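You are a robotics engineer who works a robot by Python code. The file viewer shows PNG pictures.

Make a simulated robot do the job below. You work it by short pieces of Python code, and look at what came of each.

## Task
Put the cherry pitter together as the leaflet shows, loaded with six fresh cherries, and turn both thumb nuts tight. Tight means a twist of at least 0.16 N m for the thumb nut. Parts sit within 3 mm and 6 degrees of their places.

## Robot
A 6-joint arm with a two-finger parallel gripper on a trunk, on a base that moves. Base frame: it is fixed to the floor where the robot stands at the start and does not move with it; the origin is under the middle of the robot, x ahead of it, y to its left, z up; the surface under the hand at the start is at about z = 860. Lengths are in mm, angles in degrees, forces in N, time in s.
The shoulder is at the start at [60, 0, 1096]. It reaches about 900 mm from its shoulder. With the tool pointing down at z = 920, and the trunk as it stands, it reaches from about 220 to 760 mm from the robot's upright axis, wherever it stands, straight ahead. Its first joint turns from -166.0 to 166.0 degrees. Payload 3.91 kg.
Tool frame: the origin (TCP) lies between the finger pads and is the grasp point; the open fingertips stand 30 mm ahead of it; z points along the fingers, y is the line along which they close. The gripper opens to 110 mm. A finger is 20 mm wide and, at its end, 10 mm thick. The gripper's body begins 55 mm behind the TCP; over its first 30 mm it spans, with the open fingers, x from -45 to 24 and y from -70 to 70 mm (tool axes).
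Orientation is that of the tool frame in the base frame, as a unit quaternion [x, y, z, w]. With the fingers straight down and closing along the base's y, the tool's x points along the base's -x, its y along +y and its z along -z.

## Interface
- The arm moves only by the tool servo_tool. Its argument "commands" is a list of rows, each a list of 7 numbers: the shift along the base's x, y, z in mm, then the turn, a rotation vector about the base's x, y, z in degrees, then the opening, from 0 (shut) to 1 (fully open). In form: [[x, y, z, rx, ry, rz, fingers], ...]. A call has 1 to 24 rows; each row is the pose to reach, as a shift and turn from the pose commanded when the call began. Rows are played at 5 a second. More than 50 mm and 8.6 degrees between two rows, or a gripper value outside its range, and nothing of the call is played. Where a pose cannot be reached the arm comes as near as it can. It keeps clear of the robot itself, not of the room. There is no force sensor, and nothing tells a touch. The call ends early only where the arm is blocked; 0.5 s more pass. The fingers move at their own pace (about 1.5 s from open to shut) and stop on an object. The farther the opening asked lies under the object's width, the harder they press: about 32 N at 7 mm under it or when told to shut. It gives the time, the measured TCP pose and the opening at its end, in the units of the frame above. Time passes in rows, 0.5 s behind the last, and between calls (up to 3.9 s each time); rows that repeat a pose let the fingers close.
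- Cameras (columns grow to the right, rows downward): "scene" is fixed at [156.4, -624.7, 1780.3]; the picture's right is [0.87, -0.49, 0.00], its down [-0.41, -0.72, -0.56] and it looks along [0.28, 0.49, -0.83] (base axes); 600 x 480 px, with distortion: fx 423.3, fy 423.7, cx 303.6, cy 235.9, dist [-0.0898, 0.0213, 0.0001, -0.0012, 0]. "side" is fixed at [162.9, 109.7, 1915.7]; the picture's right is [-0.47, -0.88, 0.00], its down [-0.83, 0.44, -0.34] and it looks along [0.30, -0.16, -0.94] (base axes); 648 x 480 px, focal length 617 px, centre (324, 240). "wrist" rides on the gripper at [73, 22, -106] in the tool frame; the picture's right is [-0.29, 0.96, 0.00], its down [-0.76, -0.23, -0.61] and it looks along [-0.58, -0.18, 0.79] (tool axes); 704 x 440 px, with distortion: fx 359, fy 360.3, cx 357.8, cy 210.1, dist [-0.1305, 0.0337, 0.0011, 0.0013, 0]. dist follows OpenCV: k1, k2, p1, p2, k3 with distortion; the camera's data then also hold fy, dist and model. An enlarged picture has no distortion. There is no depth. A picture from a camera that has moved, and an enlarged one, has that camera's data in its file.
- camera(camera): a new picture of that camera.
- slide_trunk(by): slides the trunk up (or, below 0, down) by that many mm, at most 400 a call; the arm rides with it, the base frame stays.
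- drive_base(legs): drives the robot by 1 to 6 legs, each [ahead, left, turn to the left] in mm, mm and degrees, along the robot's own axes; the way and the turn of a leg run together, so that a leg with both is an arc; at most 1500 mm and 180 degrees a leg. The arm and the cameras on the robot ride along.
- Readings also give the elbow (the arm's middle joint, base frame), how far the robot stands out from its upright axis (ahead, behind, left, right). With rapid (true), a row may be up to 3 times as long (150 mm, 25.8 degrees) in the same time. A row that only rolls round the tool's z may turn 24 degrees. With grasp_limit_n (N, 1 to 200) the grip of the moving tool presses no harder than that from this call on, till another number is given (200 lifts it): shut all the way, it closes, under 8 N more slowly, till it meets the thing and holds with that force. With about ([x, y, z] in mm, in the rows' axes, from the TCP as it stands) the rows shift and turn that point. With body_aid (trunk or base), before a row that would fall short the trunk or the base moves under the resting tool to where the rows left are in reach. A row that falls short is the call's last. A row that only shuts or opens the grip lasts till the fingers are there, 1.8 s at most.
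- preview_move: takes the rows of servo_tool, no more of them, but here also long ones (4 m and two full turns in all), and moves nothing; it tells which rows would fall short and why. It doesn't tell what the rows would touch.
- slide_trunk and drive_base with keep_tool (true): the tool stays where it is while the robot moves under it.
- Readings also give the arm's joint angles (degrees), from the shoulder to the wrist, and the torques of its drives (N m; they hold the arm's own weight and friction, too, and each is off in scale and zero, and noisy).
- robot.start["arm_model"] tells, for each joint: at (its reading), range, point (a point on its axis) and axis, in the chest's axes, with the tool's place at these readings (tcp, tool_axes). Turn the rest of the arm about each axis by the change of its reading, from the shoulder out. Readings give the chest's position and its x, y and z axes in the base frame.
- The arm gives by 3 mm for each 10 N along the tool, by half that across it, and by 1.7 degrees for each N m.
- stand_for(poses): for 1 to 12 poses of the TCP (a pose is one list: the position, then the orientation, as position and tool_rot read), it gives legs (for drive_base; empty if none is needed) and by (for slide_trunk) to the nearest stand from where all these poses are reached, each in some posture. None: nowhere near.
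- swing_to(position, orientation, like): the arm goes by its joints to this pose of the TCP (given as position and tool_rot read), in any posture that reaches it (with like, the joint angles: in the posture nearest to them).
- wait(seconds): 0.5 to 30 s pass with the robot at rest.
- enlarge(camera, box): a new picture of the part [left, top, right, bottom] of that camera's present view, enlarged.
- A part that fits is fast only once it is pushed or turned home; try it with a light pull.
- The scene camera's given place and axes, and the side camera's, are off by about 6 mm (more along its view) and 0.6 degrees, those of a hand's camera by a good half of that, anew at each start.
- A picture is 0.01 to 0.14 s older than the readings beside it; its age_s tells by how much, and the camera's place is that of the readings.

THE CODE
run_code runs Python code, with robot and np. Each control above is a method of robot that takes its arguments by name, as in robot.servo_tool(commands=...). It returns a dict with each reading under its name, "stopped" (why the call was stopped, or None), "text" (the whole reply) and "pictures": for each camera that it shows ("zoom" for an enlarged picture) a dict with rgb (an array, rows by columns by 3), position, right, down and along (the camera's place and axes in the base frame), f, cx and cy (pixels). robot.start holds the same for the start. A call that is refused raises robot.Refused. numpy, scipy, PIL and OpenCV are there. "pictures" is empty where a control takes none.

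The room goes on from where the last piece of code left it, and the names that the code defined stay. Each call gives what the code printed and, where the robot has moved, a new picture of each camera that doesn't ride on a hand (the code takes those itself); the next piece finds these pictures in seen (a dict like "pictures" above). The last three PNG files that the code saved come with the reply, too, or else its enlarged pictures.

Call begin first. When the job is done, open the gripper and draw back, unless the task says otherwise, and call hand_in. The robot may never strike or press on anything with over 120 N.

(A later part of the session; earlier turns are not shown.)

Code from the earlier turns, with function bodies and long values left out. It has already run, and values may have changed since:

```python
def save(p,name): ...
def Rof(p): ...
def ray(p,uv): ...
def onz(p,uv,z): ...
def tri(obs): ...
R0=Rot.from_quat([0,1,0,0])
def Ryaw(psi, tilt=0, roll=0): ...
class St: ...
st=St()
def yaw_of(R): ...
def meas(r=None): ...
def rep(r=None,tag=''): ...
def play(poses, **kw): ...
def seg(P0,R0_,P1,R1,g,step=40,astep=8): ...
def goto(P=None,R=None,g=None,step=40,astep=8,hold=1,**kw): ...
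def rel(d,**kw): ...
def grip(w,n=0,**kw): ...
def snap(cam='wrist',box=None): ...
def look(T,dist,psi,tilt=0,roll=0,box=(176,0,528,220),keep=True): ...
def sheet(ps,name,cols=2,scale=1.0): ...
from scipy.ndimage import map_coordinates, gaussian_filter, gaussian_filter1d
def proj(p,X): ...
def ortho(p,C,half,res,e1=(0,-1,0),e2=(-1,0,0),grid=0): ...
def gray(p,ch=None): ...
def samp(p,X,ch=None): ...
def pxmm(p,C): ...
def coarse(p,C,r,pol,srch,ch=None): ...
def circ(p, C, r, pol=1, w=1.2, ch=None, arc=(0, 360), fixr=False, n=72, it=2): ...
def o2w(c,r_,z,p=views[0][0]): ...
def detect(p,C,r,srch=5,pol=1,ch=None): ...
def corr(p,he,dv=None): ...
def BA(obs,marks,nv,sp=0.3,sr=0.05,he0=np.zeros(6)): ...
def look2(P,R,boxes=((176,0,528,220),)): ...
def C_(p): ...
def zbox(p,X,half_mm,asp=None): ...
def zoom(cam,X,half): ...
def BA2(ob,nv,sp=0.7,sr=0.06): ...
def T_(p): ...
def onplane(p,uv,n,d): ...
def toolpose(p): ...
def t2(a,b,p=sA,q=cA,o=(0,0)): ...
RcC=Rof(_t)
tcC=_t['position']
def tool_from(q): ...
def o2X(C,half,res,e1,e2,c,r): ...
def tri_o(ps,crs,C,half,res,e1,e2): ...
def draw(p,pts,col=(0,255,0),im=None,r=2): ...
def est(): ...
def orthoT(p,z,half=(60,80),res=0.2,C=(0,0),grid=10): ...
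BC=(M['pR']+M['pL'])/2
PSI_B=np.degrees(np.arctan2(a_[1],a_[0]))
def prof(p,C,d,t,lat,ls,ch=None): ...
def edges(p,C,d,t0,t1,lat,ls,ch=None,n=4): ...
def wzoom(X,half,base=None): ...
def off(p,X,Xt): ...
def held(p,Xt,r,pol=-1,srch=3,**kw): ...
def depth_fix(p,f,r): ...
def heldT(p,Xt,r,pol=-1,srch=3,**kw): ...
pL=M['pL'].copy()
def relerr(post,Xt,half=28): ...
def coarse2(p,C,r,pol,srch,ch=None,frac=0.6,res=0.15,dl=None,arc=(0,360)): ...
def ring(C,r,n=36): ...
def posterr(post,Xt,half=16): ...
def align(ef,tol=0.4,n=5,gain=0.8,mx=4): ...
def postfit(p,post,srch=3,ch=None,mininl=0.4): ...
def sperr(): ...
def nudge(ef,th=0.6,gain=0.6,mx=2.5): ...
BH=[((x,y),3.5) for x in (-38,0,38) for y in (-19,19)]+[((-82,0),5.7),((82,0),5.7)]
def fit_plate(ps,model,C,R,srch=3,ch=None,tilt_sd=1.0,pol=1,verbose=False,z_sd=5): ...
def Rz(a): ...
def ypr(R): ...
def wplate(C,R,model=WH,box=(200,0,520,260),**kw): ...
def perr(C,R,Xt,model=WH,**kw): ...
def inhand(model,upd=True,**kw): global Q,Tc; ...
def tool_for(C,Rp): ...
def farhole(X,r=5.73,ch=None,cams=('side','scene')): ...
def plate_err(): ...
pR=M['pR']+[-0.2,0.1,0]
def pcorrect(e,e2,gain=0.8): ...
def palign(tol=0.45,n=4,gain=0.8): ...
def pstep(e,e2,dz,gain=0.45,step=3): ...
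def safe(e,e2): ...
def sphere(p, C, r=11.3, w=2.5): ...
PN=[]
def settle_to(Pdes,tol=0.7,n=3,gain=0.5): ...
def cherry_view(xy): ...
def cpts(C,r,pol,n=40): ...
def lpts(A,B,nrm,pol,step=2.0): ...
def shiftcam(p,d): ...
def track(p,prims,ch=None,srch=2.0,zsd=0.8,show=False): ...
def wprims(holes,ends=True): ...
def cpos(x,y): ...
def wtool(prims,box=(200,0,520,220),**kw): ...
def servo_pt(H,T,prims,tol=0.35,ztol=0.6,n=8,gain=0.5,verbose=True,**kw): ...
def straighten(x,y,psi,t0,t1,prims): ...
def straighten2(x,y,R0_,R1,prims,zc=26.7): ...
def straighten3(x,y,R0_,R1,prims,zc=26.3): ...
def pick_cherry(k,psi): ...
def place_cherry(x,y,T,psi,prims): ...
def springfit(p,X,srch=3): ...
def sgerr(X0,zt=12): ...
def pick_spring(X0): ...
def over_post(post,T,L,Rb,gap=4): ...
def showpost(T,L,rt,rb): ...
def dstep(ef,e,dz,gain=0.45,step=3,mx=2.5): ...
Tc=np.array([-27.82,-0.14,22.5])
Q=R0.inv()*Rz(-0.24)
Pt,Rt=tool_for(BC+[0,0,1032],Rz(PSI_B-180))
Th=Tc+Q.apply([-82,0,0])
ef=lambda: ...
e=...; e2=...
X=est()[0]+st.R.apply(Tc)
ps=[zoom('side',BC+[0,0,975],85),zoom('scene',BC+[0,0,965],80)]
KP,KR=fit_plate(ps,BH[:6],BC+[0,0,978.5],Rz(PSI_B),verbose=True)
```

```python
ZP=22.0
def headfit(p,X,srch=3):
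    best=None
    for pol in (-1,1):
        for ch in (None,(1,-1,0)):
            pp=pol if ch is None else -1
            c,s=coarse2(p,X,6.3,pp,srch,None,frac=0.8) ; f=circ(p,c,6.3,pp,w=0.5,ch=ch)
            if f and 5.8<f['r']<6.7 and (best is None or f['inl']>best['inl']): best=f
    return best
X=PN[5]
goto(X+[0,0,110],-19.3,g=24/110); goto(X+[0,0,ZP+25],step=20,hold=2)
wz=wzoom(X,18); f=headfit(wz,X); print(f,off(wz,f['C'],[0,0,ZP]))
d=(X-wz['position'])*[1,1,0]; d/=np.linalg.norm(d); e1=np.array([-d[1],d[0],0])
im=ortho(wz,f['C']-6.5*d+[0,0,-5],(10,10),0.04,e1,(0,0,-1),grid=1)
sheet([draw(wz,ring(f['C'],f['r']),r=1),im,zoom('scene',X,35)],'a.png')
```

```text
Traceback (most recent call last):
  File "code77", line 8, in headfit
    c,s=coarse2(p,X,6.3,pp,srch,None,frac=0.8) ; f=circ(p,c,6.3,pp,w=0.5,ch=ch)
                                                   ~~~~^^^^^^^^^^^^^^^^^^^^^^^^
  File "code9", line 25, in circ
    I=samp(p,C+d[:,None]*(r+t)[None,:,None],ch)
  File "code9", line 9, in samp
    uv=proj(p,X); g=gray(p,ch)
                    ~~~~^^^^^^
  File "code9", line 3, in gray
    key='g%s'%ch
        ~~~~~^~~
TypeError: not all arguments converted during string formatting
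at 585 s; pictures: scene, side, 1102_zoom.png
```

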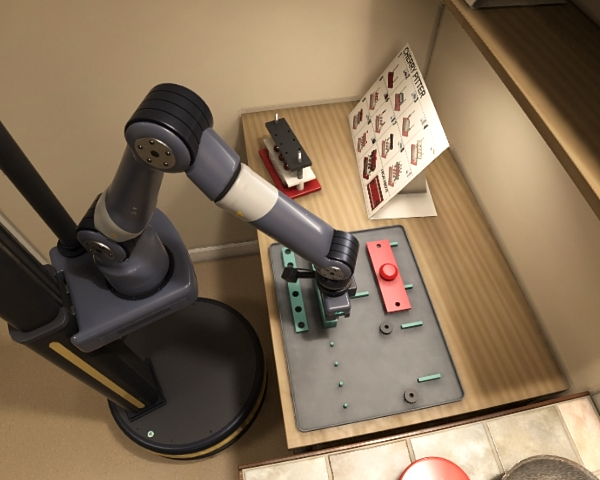

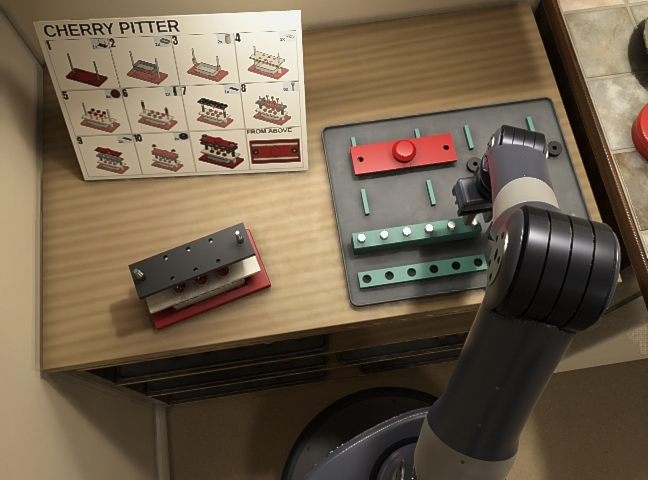

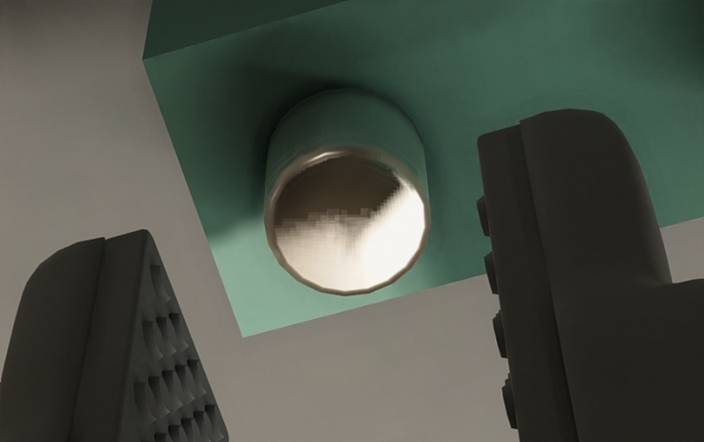

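```python
def gray(p,ch=None):
    key='g'+str(ch)
    if key not in p:
        a=p['rgb'].astype(np.float32)
        if ch=='rg':
            a=gaussian_filter(a,(0.8,0.8,0)); p[key]=np.clip(128+500*(a[...,0]-a[...,1])/(a[...,0]+a[...,1]+10),0,140)
        else: p[key]=a.mean(2) if ch is None else a[...,ch]
    return p[key]
def headfit(p,X,srch=3):
    X=np.array(X)-[0,0,0.6]
    c,s=coarse2(p,X,6.9,-1,srch,'rg',frac=0.8); f=circ(p,c,6.9,-1,w=0.5,ch='rg'); f['C'][2]+=0.6
    return f
wz=wzoom(X,18); f=headfit(wz,X); print(f,off(wz,f['C'],[0,0,ZP]))
d=(X-wz['position'])*[1,1,0]; d/=np.linalg.norm(d); e1=np.array([-d[1],d[0],0])
im=ortho(wz,f['C']-7*d+[0,0,-5],(10,10),0.04,e1,(0,0,-1),grid=1)
sheet([draw(wz,ring(f['C']-[0,0,.6],f['r']),r=1),im],'a.png')
```

```text
{'C': array([ 395.24, -312.09,  910.87]), 'r': np.float64(6.930848555832117), 'inl': 0.7222222222222222, 'med': 0.030892363559652747} [  1.57  -0.7  -22.45]
at 585 s; pictures: a.png
```

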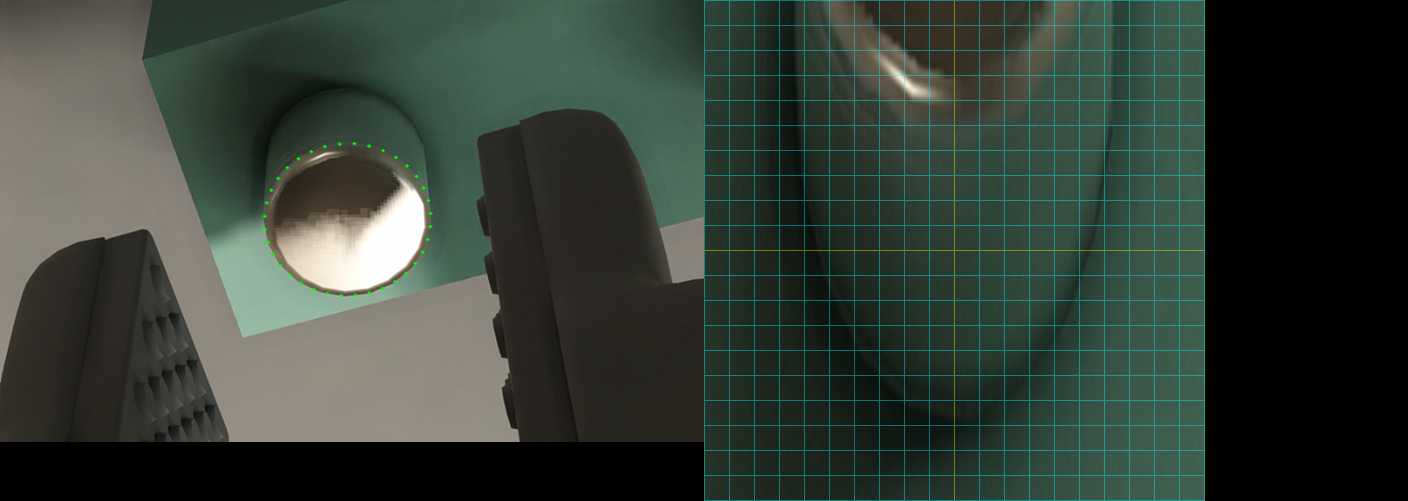

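```python
ZP=20.7
def pinerr(X,half=18):
    wz=wzoom(X,half); f=headfit(wz,X); st.wz=wz; st.f=f; return off(wz,f['C'],[0,0,ZP])
def pick_pin(k,psi=-19.3):
    X=PN[k]
    goto(X+[0,0,110],psi,g=24/110); goto(X+[0,0,ZP+16],step=20,hold=2)
    e=pinerr(X); print(' approach',e); assert np.linalg.norm(e[:2])<3.5
    rel([0.7*e[0],0.7*e[1],e[2]+0.5],step=5,hold=2)
    for i in range(6):
        e=pinerr(X); print('  e',e,round(st.f['inl'],2))
        if np.linalg.norm(e[:2])<0.5 and abs(e[2])<1.0: break
        rel(0.45*e)
    grip(0,grasp_limit_n=15); st.last=robot.wait(seconds=0.6); print(' width',st.last['width'])
    rel([0,0,45],step=4); rel([0,0,40],step=20,hold=2)
pick_pin(5)
P,R=tool_from(C_(snap())); wz=wzoom(P+R.apply([0,0,45]),20)
goto([420,-230,1040],-5.7,hold=2); P,R=est()
cz=zoom('scene',P+R.apply([0,0,45]),35); wz2=wzoom(P+R.apply([0,0,45]),20)
sheet([wz,wz2,cz],'a.png')
```

```text
approach [  0.23  -1.63 -13.29]
  e [ 0.43 -0.69 -0.64] 0.46
  e [ 0.36 -0.85 -0.72] 0.5
  e [ 0.83  0.18 -1.11] 0.4
  e [ 0.81  0.09 -1.12] 0.43
  e [-0.05  0.61  0.06] 0.44
  e [-0.06  0.62  0.05] 0.43
 width 12.9
at 599 s; pictures: scene, side, a.png
```

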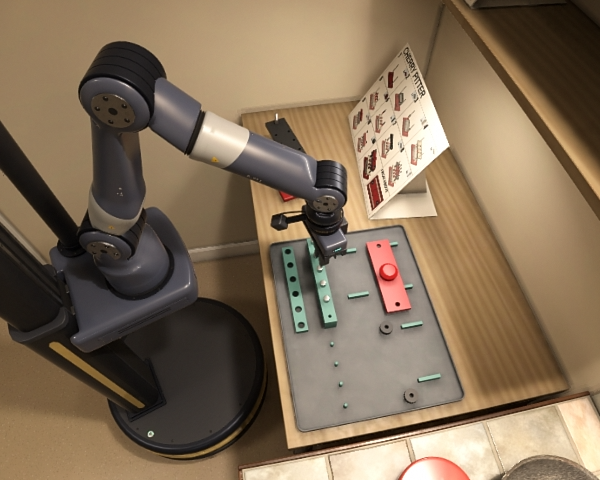

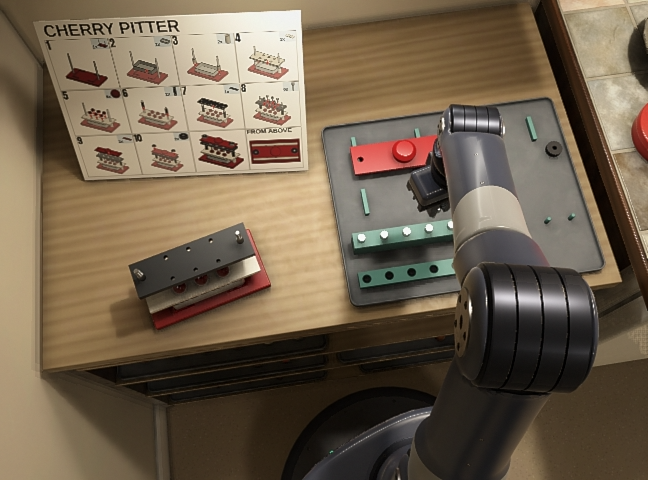

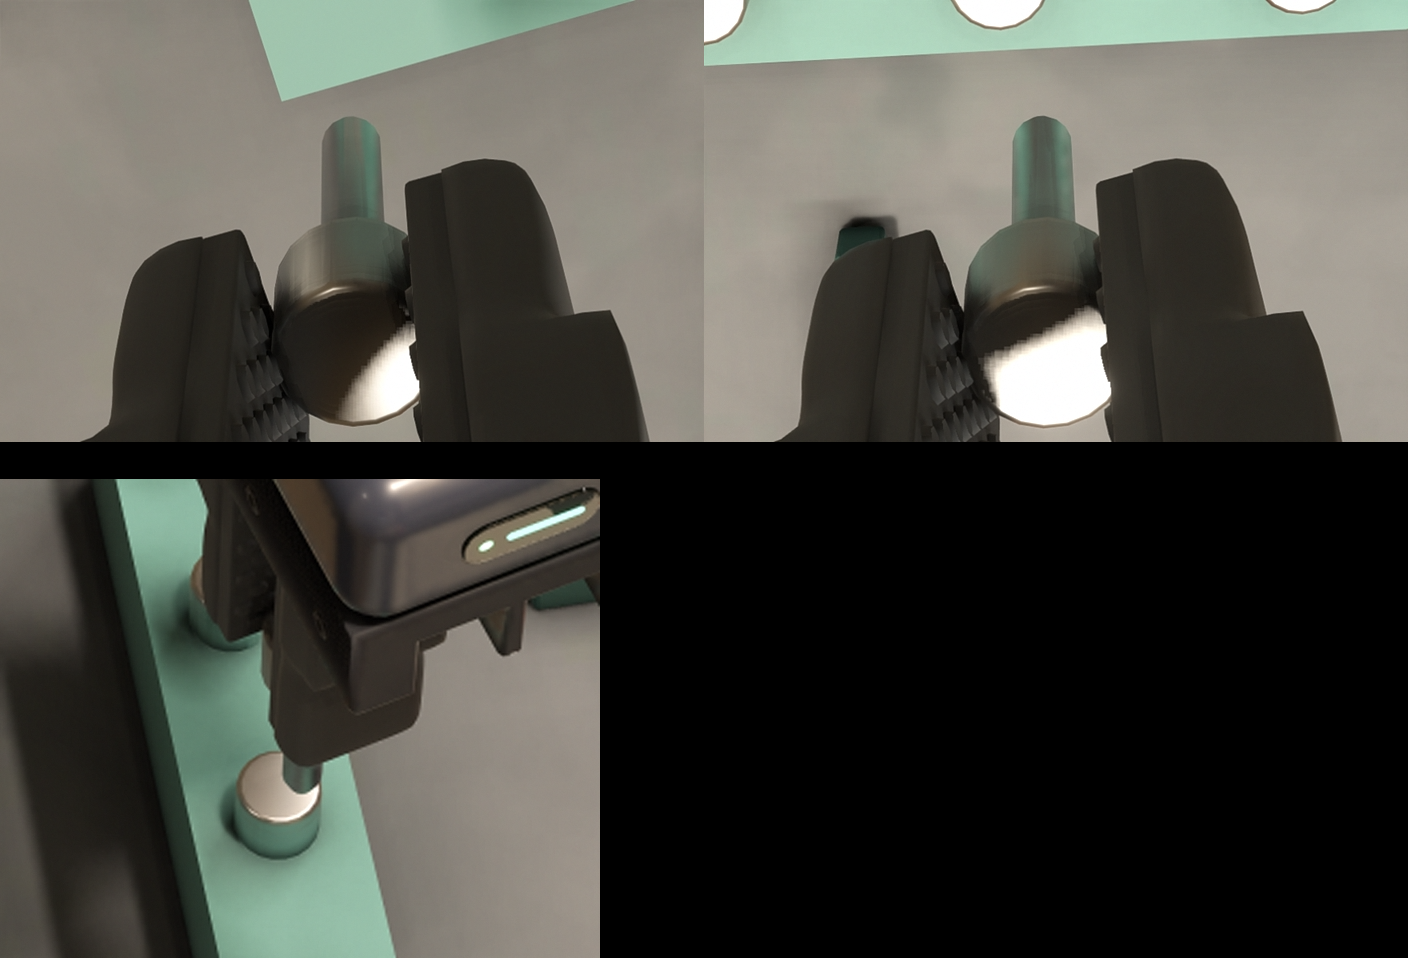

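```python
goto([420,-230,1110]); goto(BC+[0,0,1110],60,hold=2); P,R=est()
cz=zoom('scene',P+R.apply([0,0,45]),35); wz=wzoom(P+R.apply([0,0,42]),20)
d=(P-cz['position'])*[1,1,0]; d/=np.linalg.norm(d); e1=np.array([d[1],-d[0],0])
im=ortho(cz,P+R.apply([0,0,50]),(15,30),0.08,e1,(0,0,-1),grid=5)
tz=T_(wz); tz['position']=tcC.copy(); tz['right'],tz['down'],tz['along']=RcC.T
def TT(p):
    q=dict(p); q['position']=tcC.copy(); q['right'],q['down'],q['along']=RcC.T; return q
dd=-tcC*[1,1,0]; dd/=np.linalg.norm(dd); e2=np.array([dd[1],-dd[0],0])
im2=ortho(TT(wz),[0,0,50],(15,30),0.08,e2,(0,0,1),grid=5)
sheet([im,im2],'a.png'); save(cz,'b.png')
```

```text
at 603 s; pictures: scene, side, a.png, b.png
```

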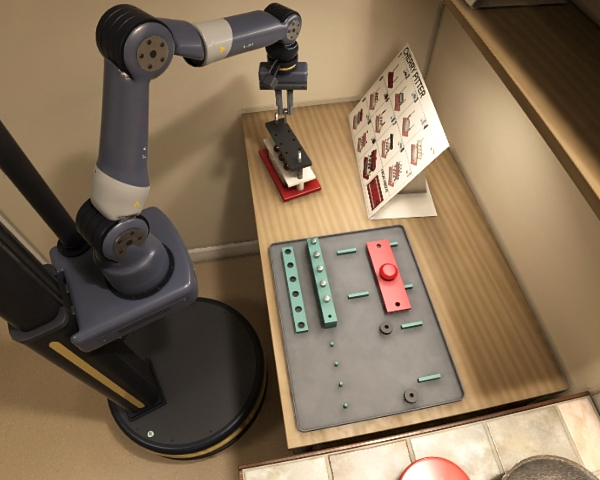

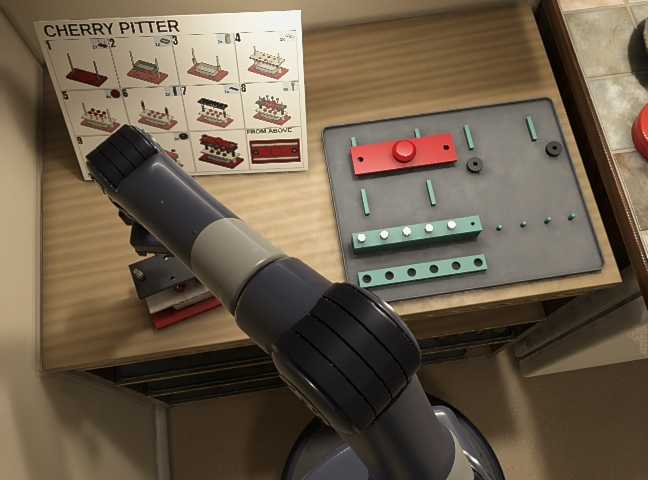

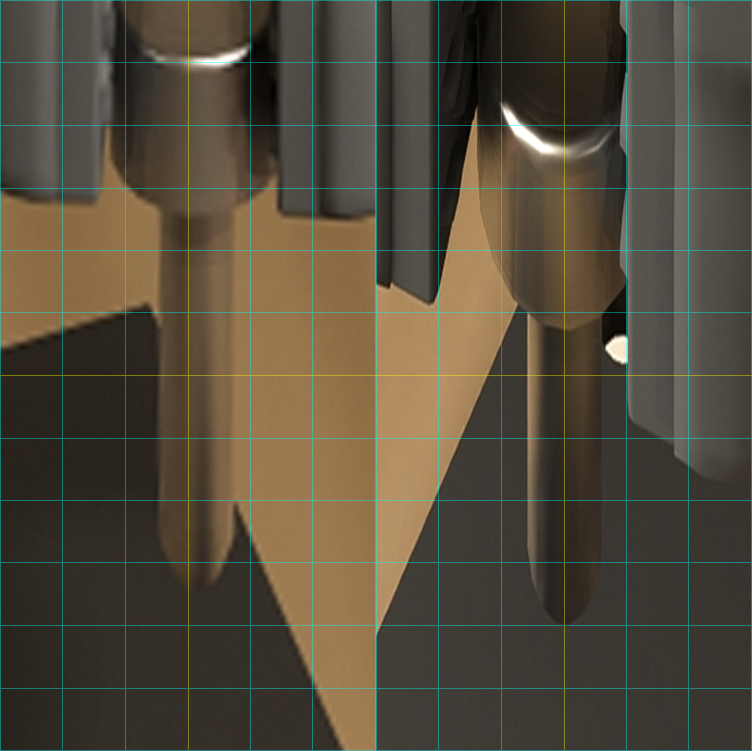

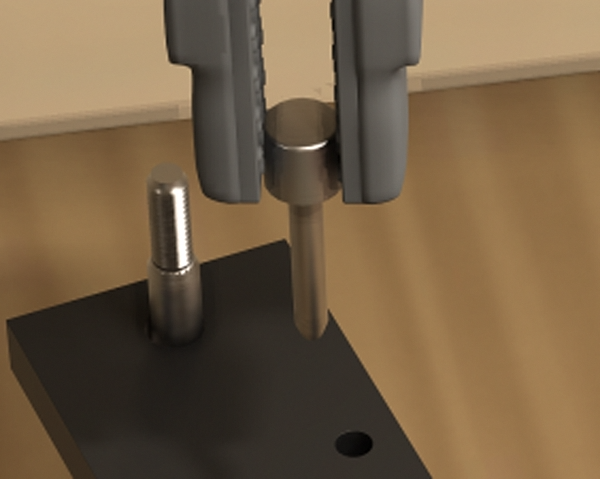

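```python
def kpos(x,y): return KP+KR.apply([x,y,0])
def kprims(holes):
    ex=KR.apply([1,0,0]); ey=KR.apply([0,1,0])
    pr=[cpts(kpos(x,y),3.53,1,36) for x,y in holes]
    pr+=[lpts(kpos(-60,s*29),kpos(60,s*29),s*ey,0,4) for s in (-1,1)]
    return pr
def pin_tip():
    P,R=tool_from(C_(snap())); wz=wzoom(P+R.apply([0,0,42]),20); q=TT(wz); st.wz=wz
    l=edges(q,[0,0,55],e2,-4.6,-1.5,[0,0,1],range(-4,6),n=1); r=edges(q,[0,0,55],e2,1.5,4.6,[0,0,1],range(-4,6),n=1)
    lat=(l[0][0]+r[0][0])/2 if l and r else 0.
    b=edges(q,lat*e2,[0,0,1],65,75,e2,[-0.4,0,0.4],n=1); print('  shank',l,r,b)
    lon=-(b[0][0]-69.9)*0.43 if b else 0
    return lat*e2+lon*dd+[0,0,66]
Ttip=np.array([0,0,66.]); PSI_P=PSI_B-90
left=[(x,y) for y in (-19,19) for x in (38,0,-38)]
x,y=left[0]; H=kpos(x,y); R=Ryaw(PSI_P); kb2=(250,20,470,190)
goto(H+[0,0,60]-R.apply(Ttip),R); goto(H+[0,0,10]-R.apply(Ttip),step=12,hold=2)
e=servo_pt(H+[0,0,10],Ttip,kprims(left),0.7,1.5,3,box=kb2); print(st.tr)
rel([0,0,-7.5],step=4,hold=2); e=servo_pt(H+[0,0,2],Ttip,kprims(left),0.45,1.0,6,gain=0.45,box=kb2); print(st.tr)
sheet([st.im,zoom('scene',H+[0,0,8],35)],'a.png')
```

```text
s [ 0.87 -1.11  0.87] 177
   s [ 0.25 -1.18  0.58] 192
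   s [ 0.33 -0.26  0.56] 177
{'d': array([-0.03,  0.68,  0.08]), 'n': 177, 'of': 225, 'sd': array([0.03, 0.03, 0.08])}
   s [ 0.79  0.27 -0.23] 167
   s [ 0.42  0.25 -0.36] 165
   s [-0.15  0.23  0.56] 173
{'d': array([-0.15, -1.02,  0.76]), 'n': 173, 'of': 224, 'sd': array([0.03, 0.03, 0.08])}
at 610 s; pictures: scene, side, a.png
```

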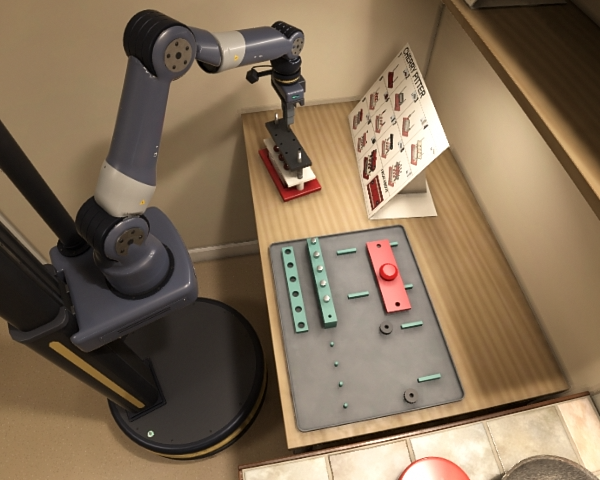

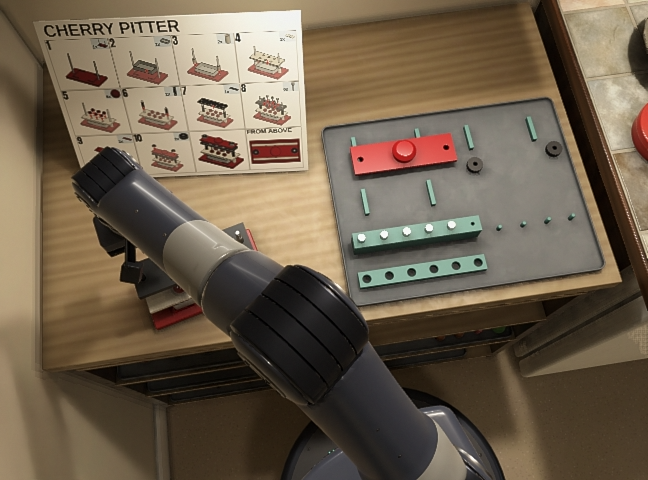

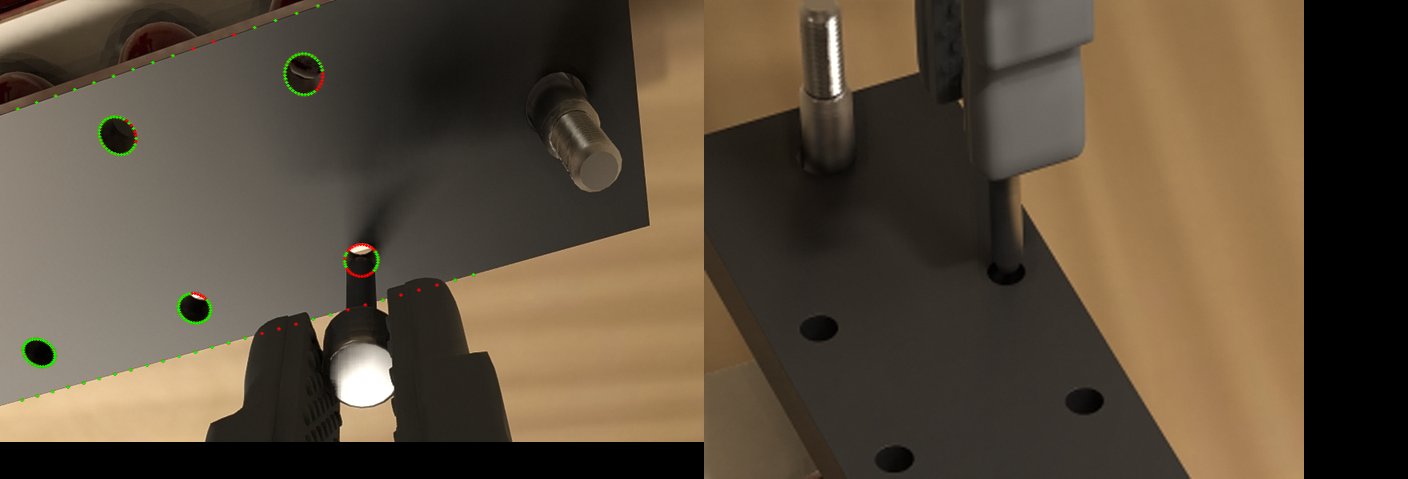

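```python
def feed(H,T,prims,e,steps,box):
    for dz,stp in steps:
        c=0.35*e[:2] if np.linalg.norm(e[:2])<2 else np.zeros(2)
        rel([c[0],c[1],dz],step=stp)
        P,Rt=wtool(prims,box=box); e=H-P-Rt.apply(T); print('   f',e,'d',st.tr['d'],st.tr['n'])
    return e
e=feed(H,Ttip,kprims(left),e,[(-6,1.5)],kb2); a1=st.im; c1=zoom('scene',H+[0,0,8],35)
e=feed(H,Ttip,kprims(left),e,[(-10,2.5),(-12,3)],kb2)
sheet([a1,c1,st.im,zoom('scene',H+[0,0,8],35)],'a.png')
```

```text
f [-0.33  0.39  3.85] d [ 0.25 -0.03  0.07] 166
   f [-0.31 -0.75 13.9 ] d [-0.21 -0.43  0.66] 161
   f [-0.23  0.12 25.73] d [0.3  0.97 0.98] 136
at 614 s; pictures: scene, side, a.png
```

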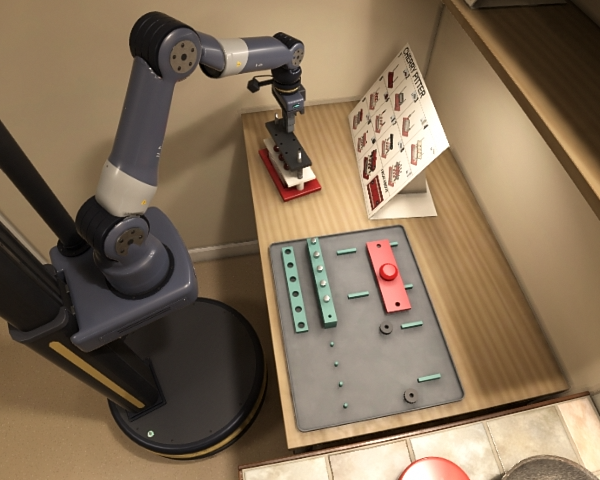

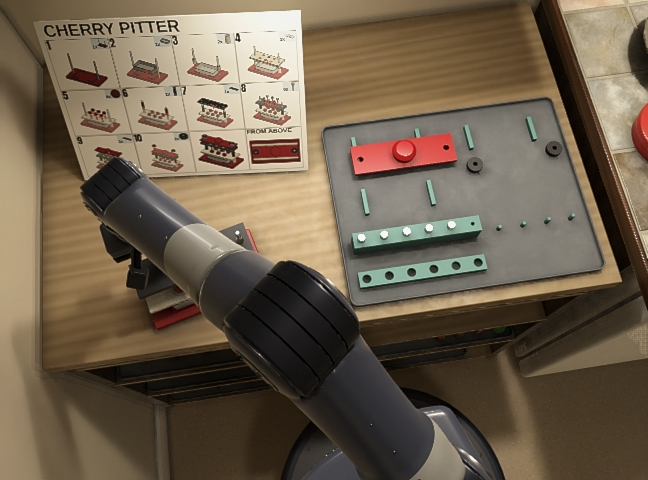

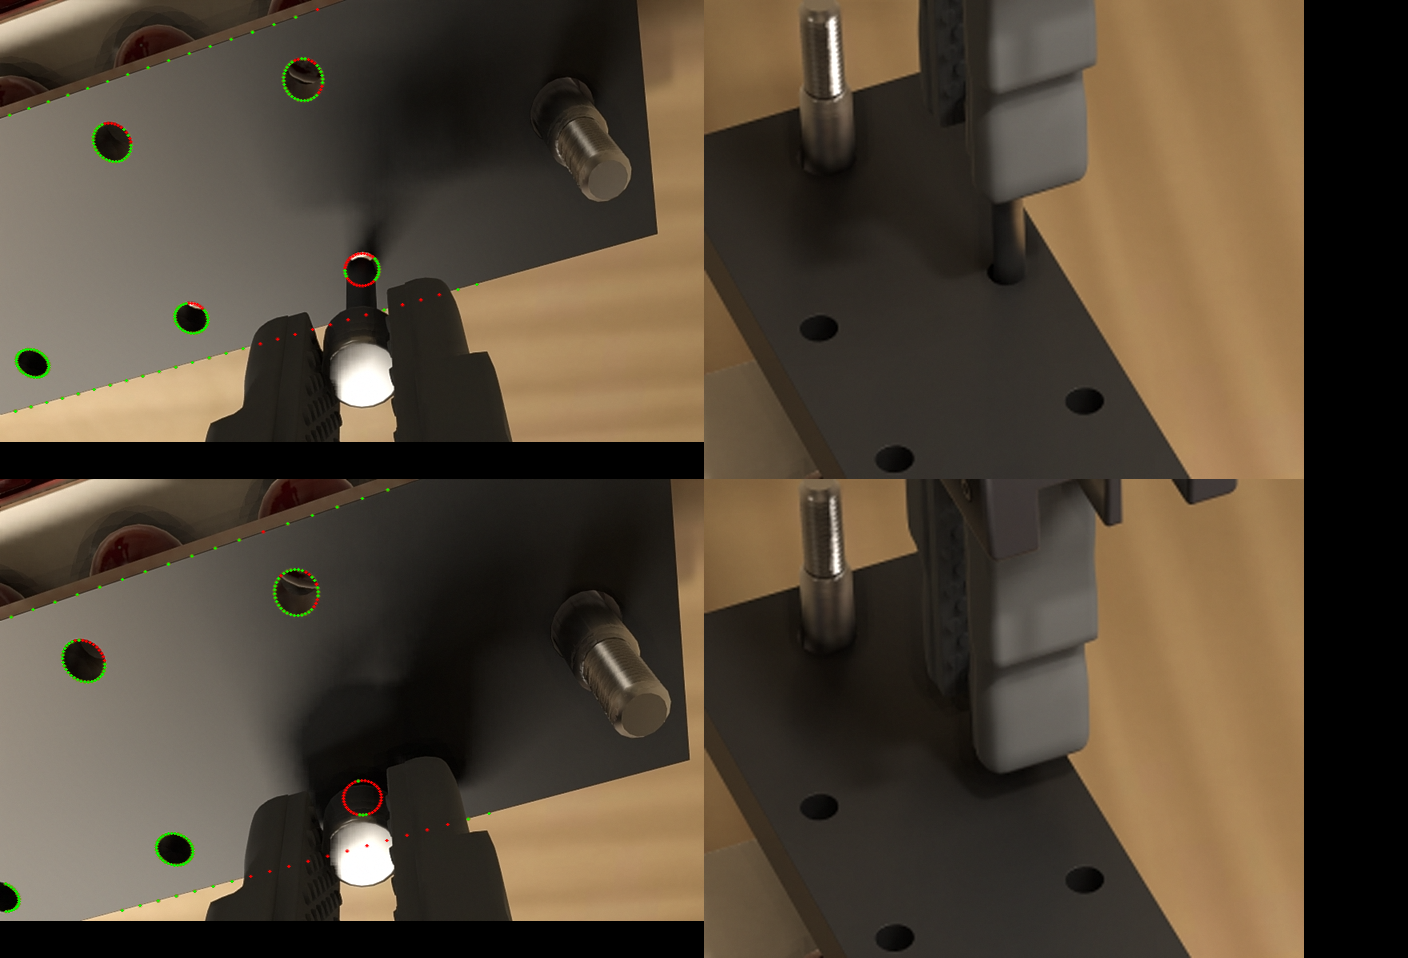

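```python
def finish_pin(e):
    rel([0.3*e[0],0.3*e[1],e[2]-32.0],step=2,hold=1); grip(21,n=1); rel([0,0,20],step=7); st.wz=snap(box=kb2); rel([0,0,1100-st.P[2]])
finish_pin(e); a1=st.wz; left.pop(0)
goto([440,-200,1100],-19.3); c1=zoom('scene',KP,50)
pick_pin(4); Ttip=pin_tip(); print(Ttip)
sheet([a1,c1,st.wz],'a.png')
```

```text
approach [  1.42  -1.04 -15.15]
  e [-0.25 -0.3   0.35] 0.43
 width 13.0
  shank [(-3.08, -77)] [(2.86, 130)] [(70.12, -16)]
[ 0.12 -0.08 66.  ]
at 630 s; pictures: scene, side, a.png
```

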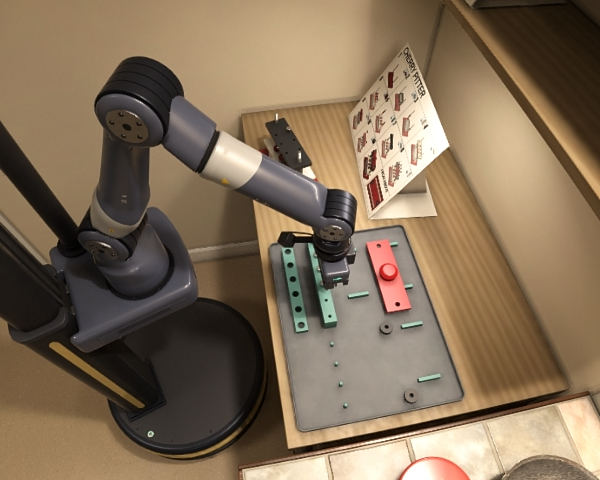

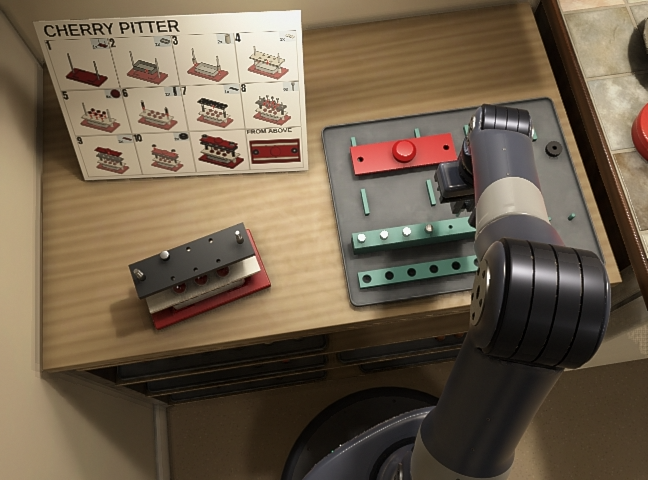

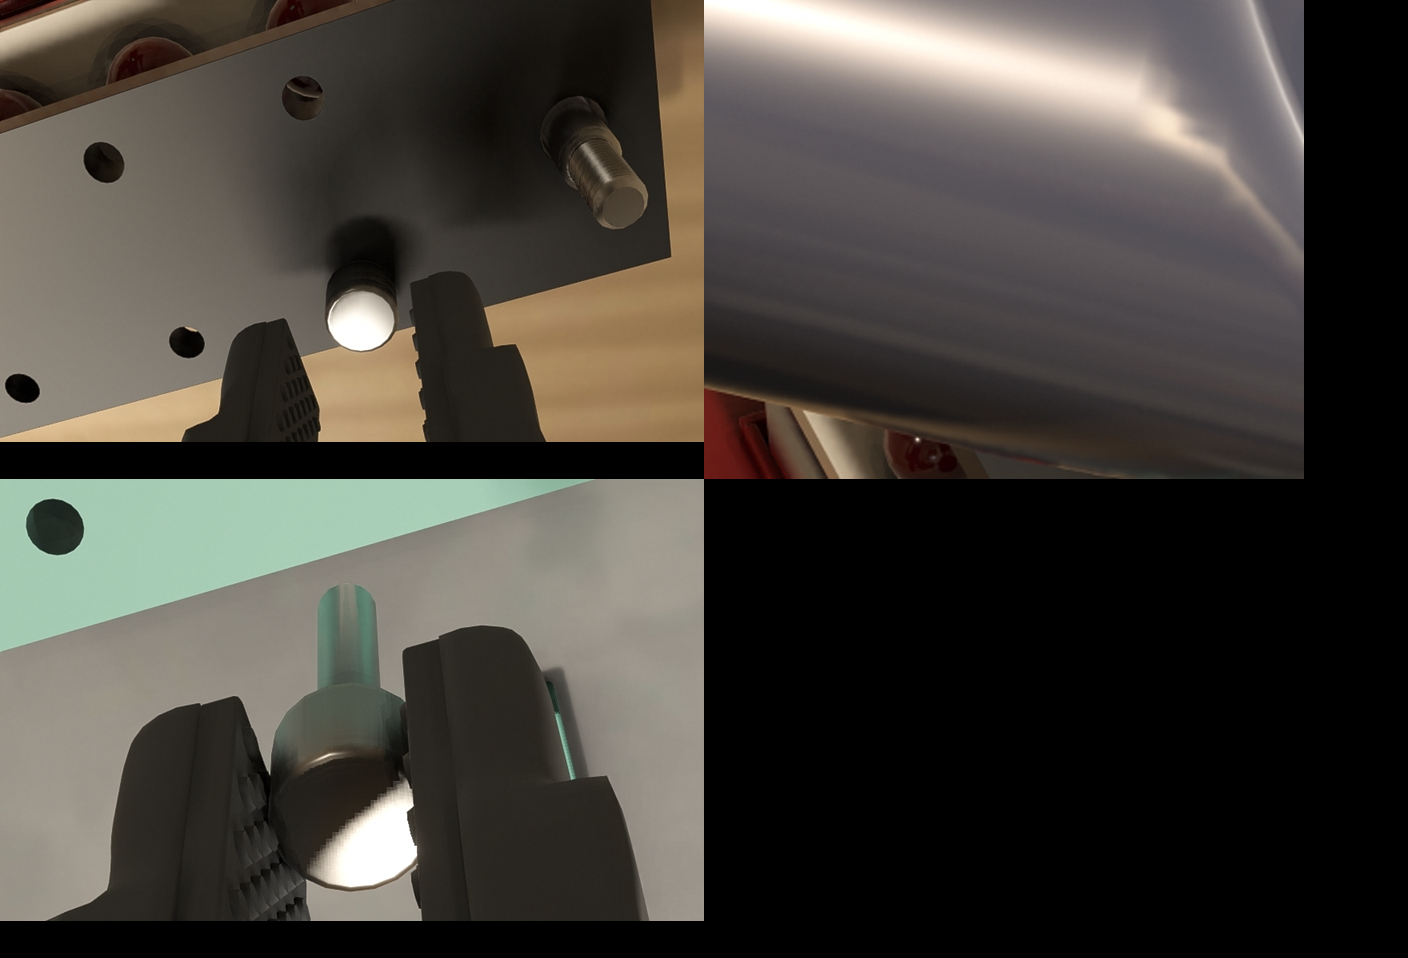

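```python
q=track(C_(a1),kprims(left)); print(KR.inv().apply(onz(q,(671,257),KP[2])-KP))
def kprims(holes):
    ex=KR.apply([1,0,0]); ey=KR.apply([0,1,0])
    pr=[cpts(kpos(x,y),3.53,1,36) for x,y in holes]
    pr+=[lpts(kpos(-90,s*29),kpos(90,s*29),s*ey,0,4) for s in (-1,1)]
    pr+=[lpts(kpos(s*97,-27),kpos(s*97,27),s*ex,0,2) for s in (-1,1)]
    return pr
def insert_pin(x,y,T):
    H=kpos(x,y); R=Ryaw(PSI_P); pr=kprims(left); box=(230,10,490,190)
    goto([st.P[0],st.P[1],1110]); goto(H+[0,0,65]-R.apply(T),R); goto(H+[0,0,10]-R.apply(T),step=12,hold=2)
    e=servo_pt(H+[0,0,10],T,pr,0.7,1.5,3,box=box,verbose=False)
    rel([0,0,-7.5],step=4,hold=2); e=servo_pt(H+[0,0,2],T,pr,0.45,1.0,7,gain=0.45,box=box); print(st.tr)
    assert np.linalg.norm(e[:2])<0.9
    a=st.im
    e=feed(H,T,pr,e,[(-6,1.5),(-10,2.5),(-12,3)],box); b=st.im
    finish_pin(e); left.remove((x,y)); return [a,b,st.wz]
ims=insert_pin(0,-19,Ttip)
goto([440,-200,1100],-19.3); pick_pin(3); Ttip=pin_tip(); print(Ttip); assert np.linalg.norm(Ttip[:2])<1.2
ims+=insert_pin(-38,-19,Ttip)
sheet(ims,'a.png',3,0.7)
```

```text
[ 96.98 -28.94  -0.21]
   s [ 0.3   0.5  -0.13] 143
   s [-0.78 -0.18  1.  ] 156
   s [0.18 0.19 0.65] 158
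{'d': array([-0.16,  0.06,  0.85]), 'n': 158, 'of': 242, 'sd': array([0.03, 0.03, 0.09])}
   f [ 0.69 -0.7   3.95] d [-0.09 -0.05 -0.14] 153
   f [ 0.18 -0.29 13.68] d [0.04 0.27 0.56] 171
   f [-0.51 -0.43 25.14] d [-0.25  1.12 -0.28] 134
 approach [  0.17  -0.61 -12.73]
  e [ 0.77 -1.51 -2.09] 0.43
  e [ 0.49 -0.3  -1.46] 0.44
  e [ 0.72 -0.61 -0.96] 0.43
  e [0.29 0.68 0.26] 0.46
  e [0.27 0.69 0.36] 0.44
  e [-0.38 -0.33 -0.96] 0.43
 width 12.7
  shank [(-3.32, -106)] [(2.7, 174)] [(71.76, 111)]
[ 0.85 -0.09 66.  ]
   s [ 0.15 -0.58  0.  ] 119
   s [ 0.05 -0.63 -0.15] 116
   s [0.11 0.37 0.56] 109
{'d': array([-1.33,  0.62, -0.51]), 'n': 109, 'of': 176, 'sd': array([0.03, 0.03, 0.08])}
   f [-0.26  0.42  4.11] d [0.21 1.   0.06] 117
   f [ 0.3  -0.35 13.82] d [0.24 1.51 0.24] 120
   f [ 0.46  0.57 26.34] d [0.63 0.68 0.45] 97
at 679 s; pictures: scene, side, a.png
```

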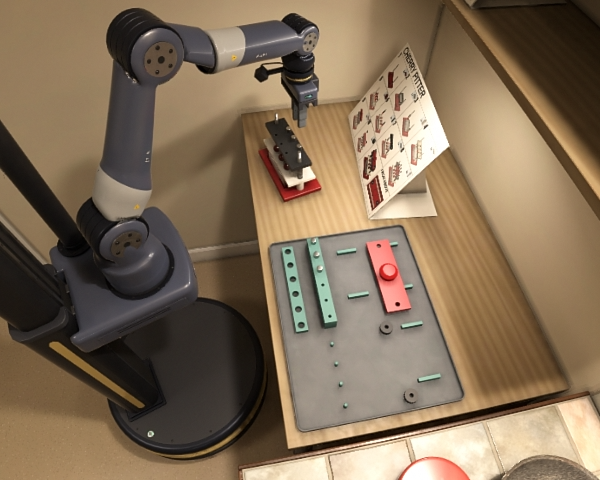

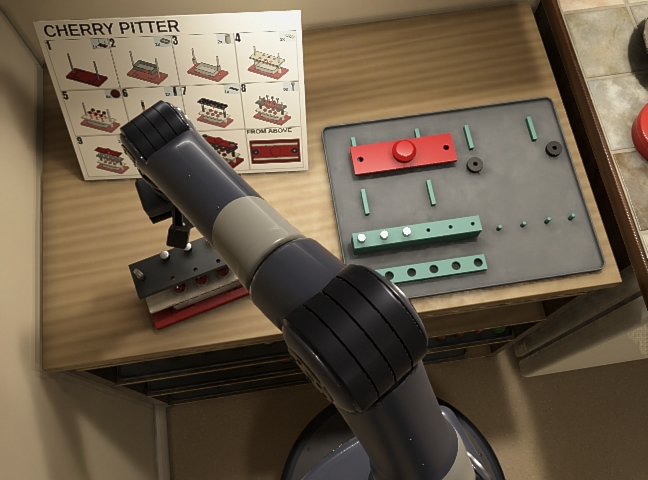

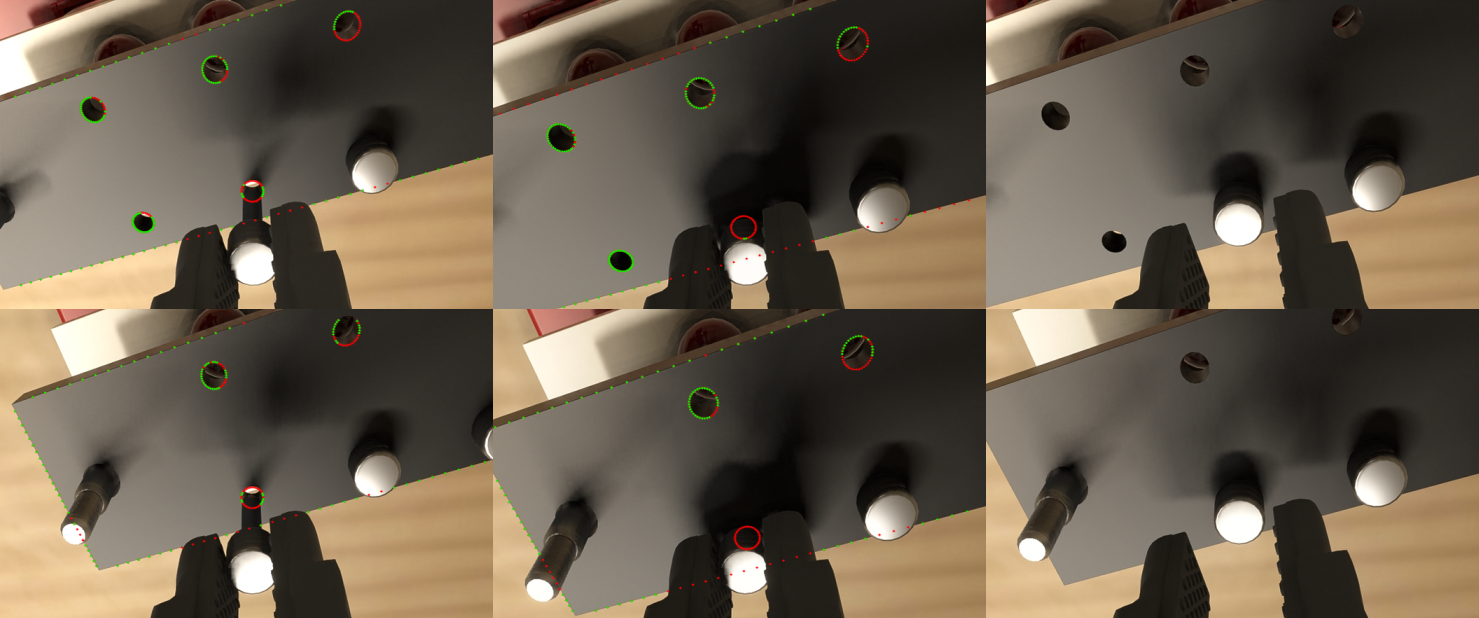

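```python
ims=[]
for k,xy in ((2,(0,19)),(1,(38,19)),(0,(-38,19))):
    goto([PN[k][0]+10,PN[k][1]+20,1100],-19.3); pick_pin(k); Ttip=pin_tip(); print(Ttip); assert np.linalg.norm(Ttip[:2])<1.4 and 12<st.last['width']<14
    ims+=insert_pin(*xy,Ttip)
sheet(ims,'a.png',3,0.7)
```

```text
approach [  0.26  -1.88 -15.43]
  e [ 0.5  -0.52 -0.86] 0.43
  e [ 0.5  -0.59 -1.08] 0.4
  e [0.15 0.52 0.71] 0.43
  e [-0.03 -0.8   0.06] 0.44
  e [-0.06  0.05  0.51] 0.46
 width 13.1
  shank [(-3.28, -109)] [(2.74, 143)] [(71.68, -13)]
[ 0.81 -0.06 66.  ]
   s [-0.52  0.55 -1.17] 116
   s [ 0.09  0.08 -0.5 ] 113
{'d': array([-0.25, -1.31,  0.64]), 'n': 113, 'of': 167, 'sd': array([0.04, 0.03, 0.09])}
   f [ 0.42 -0.34  3.25] d [-0.14  0.91  0.57] 118
   f [ 0.23 -0.07 13.31] d [ 0.03 -0.39  1.37] 121
   f [-0.51  0.25 26.48] d [ 0.69  0.2  -0.17] 98
 approach [  1.56  -1.02 -15.31]
  e [ 0.19 -0.57  0.14] 0.43
  e [ 0.24  0.07 -0.6 ] 0.43
 width 12.9
  shank [(-3.16, -67)] [(2.86, 112)] [(71.64, 12)]
[ 0.76  0.05 66.  ]
   s [ 0.92  0.35 -0.31] 112
   s [ 0.6   0.32 -0.6 ] 115
   s [-0.24 -0.63  0.52] 109
   s [-0.2  -0.64  0.43] 110
   s [-0.38  0.18 -0.17] 109
{'d': array([0.68, 1.15, 0.51]), 'n': 109, 'of': 147, 'sd': array([0.03, 0.02, 0.06])}
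   f [-0.26  0.48  3.21] d [ 0.   -0.19  1.14] 112
   f [-0.21 -0.37 13.08] d [ 0.75  1.49 -0.01] 115
   f [-0.22 -0.66 26.19] d [0.15 0.53 1.04] 86
 approach [  0.98  -1.43 -14.35]
  e [-0.07  0.35 -0.34] 0.44
 width 12.8
  shank [(-2.92, -69)] [(3.02, 94)] [(69.16, 102)]
[-0.32 -0.03 66.  ]
   s [0.25 0.55 0.02] 68
   s [ 0.33  0.55 -0.01] 69
   s [-0.47 -0.14 -0.33] 70
   s [-0.45 -0.15 -0.38] 69
   s [ 0.04 -0.42  0.58] 68
{'d': array([-0.4 ,  1.23, -0.8 ]), 'n': 68, 'of': 103, 'sd': array([0.06, 0.06, 0.13])}
   f [-0.3  -0.32  3.99] d [1.06 0.43 1.02] 64
   f [ 0.19 -0.24 13.97] d [-0.62  0.03  1.48] 65
   f [-0.88  1.35 29.  ] d [ 0.83 -0.75 -1.08] 39
at 768 s; pictures: scene, side, a.png
```

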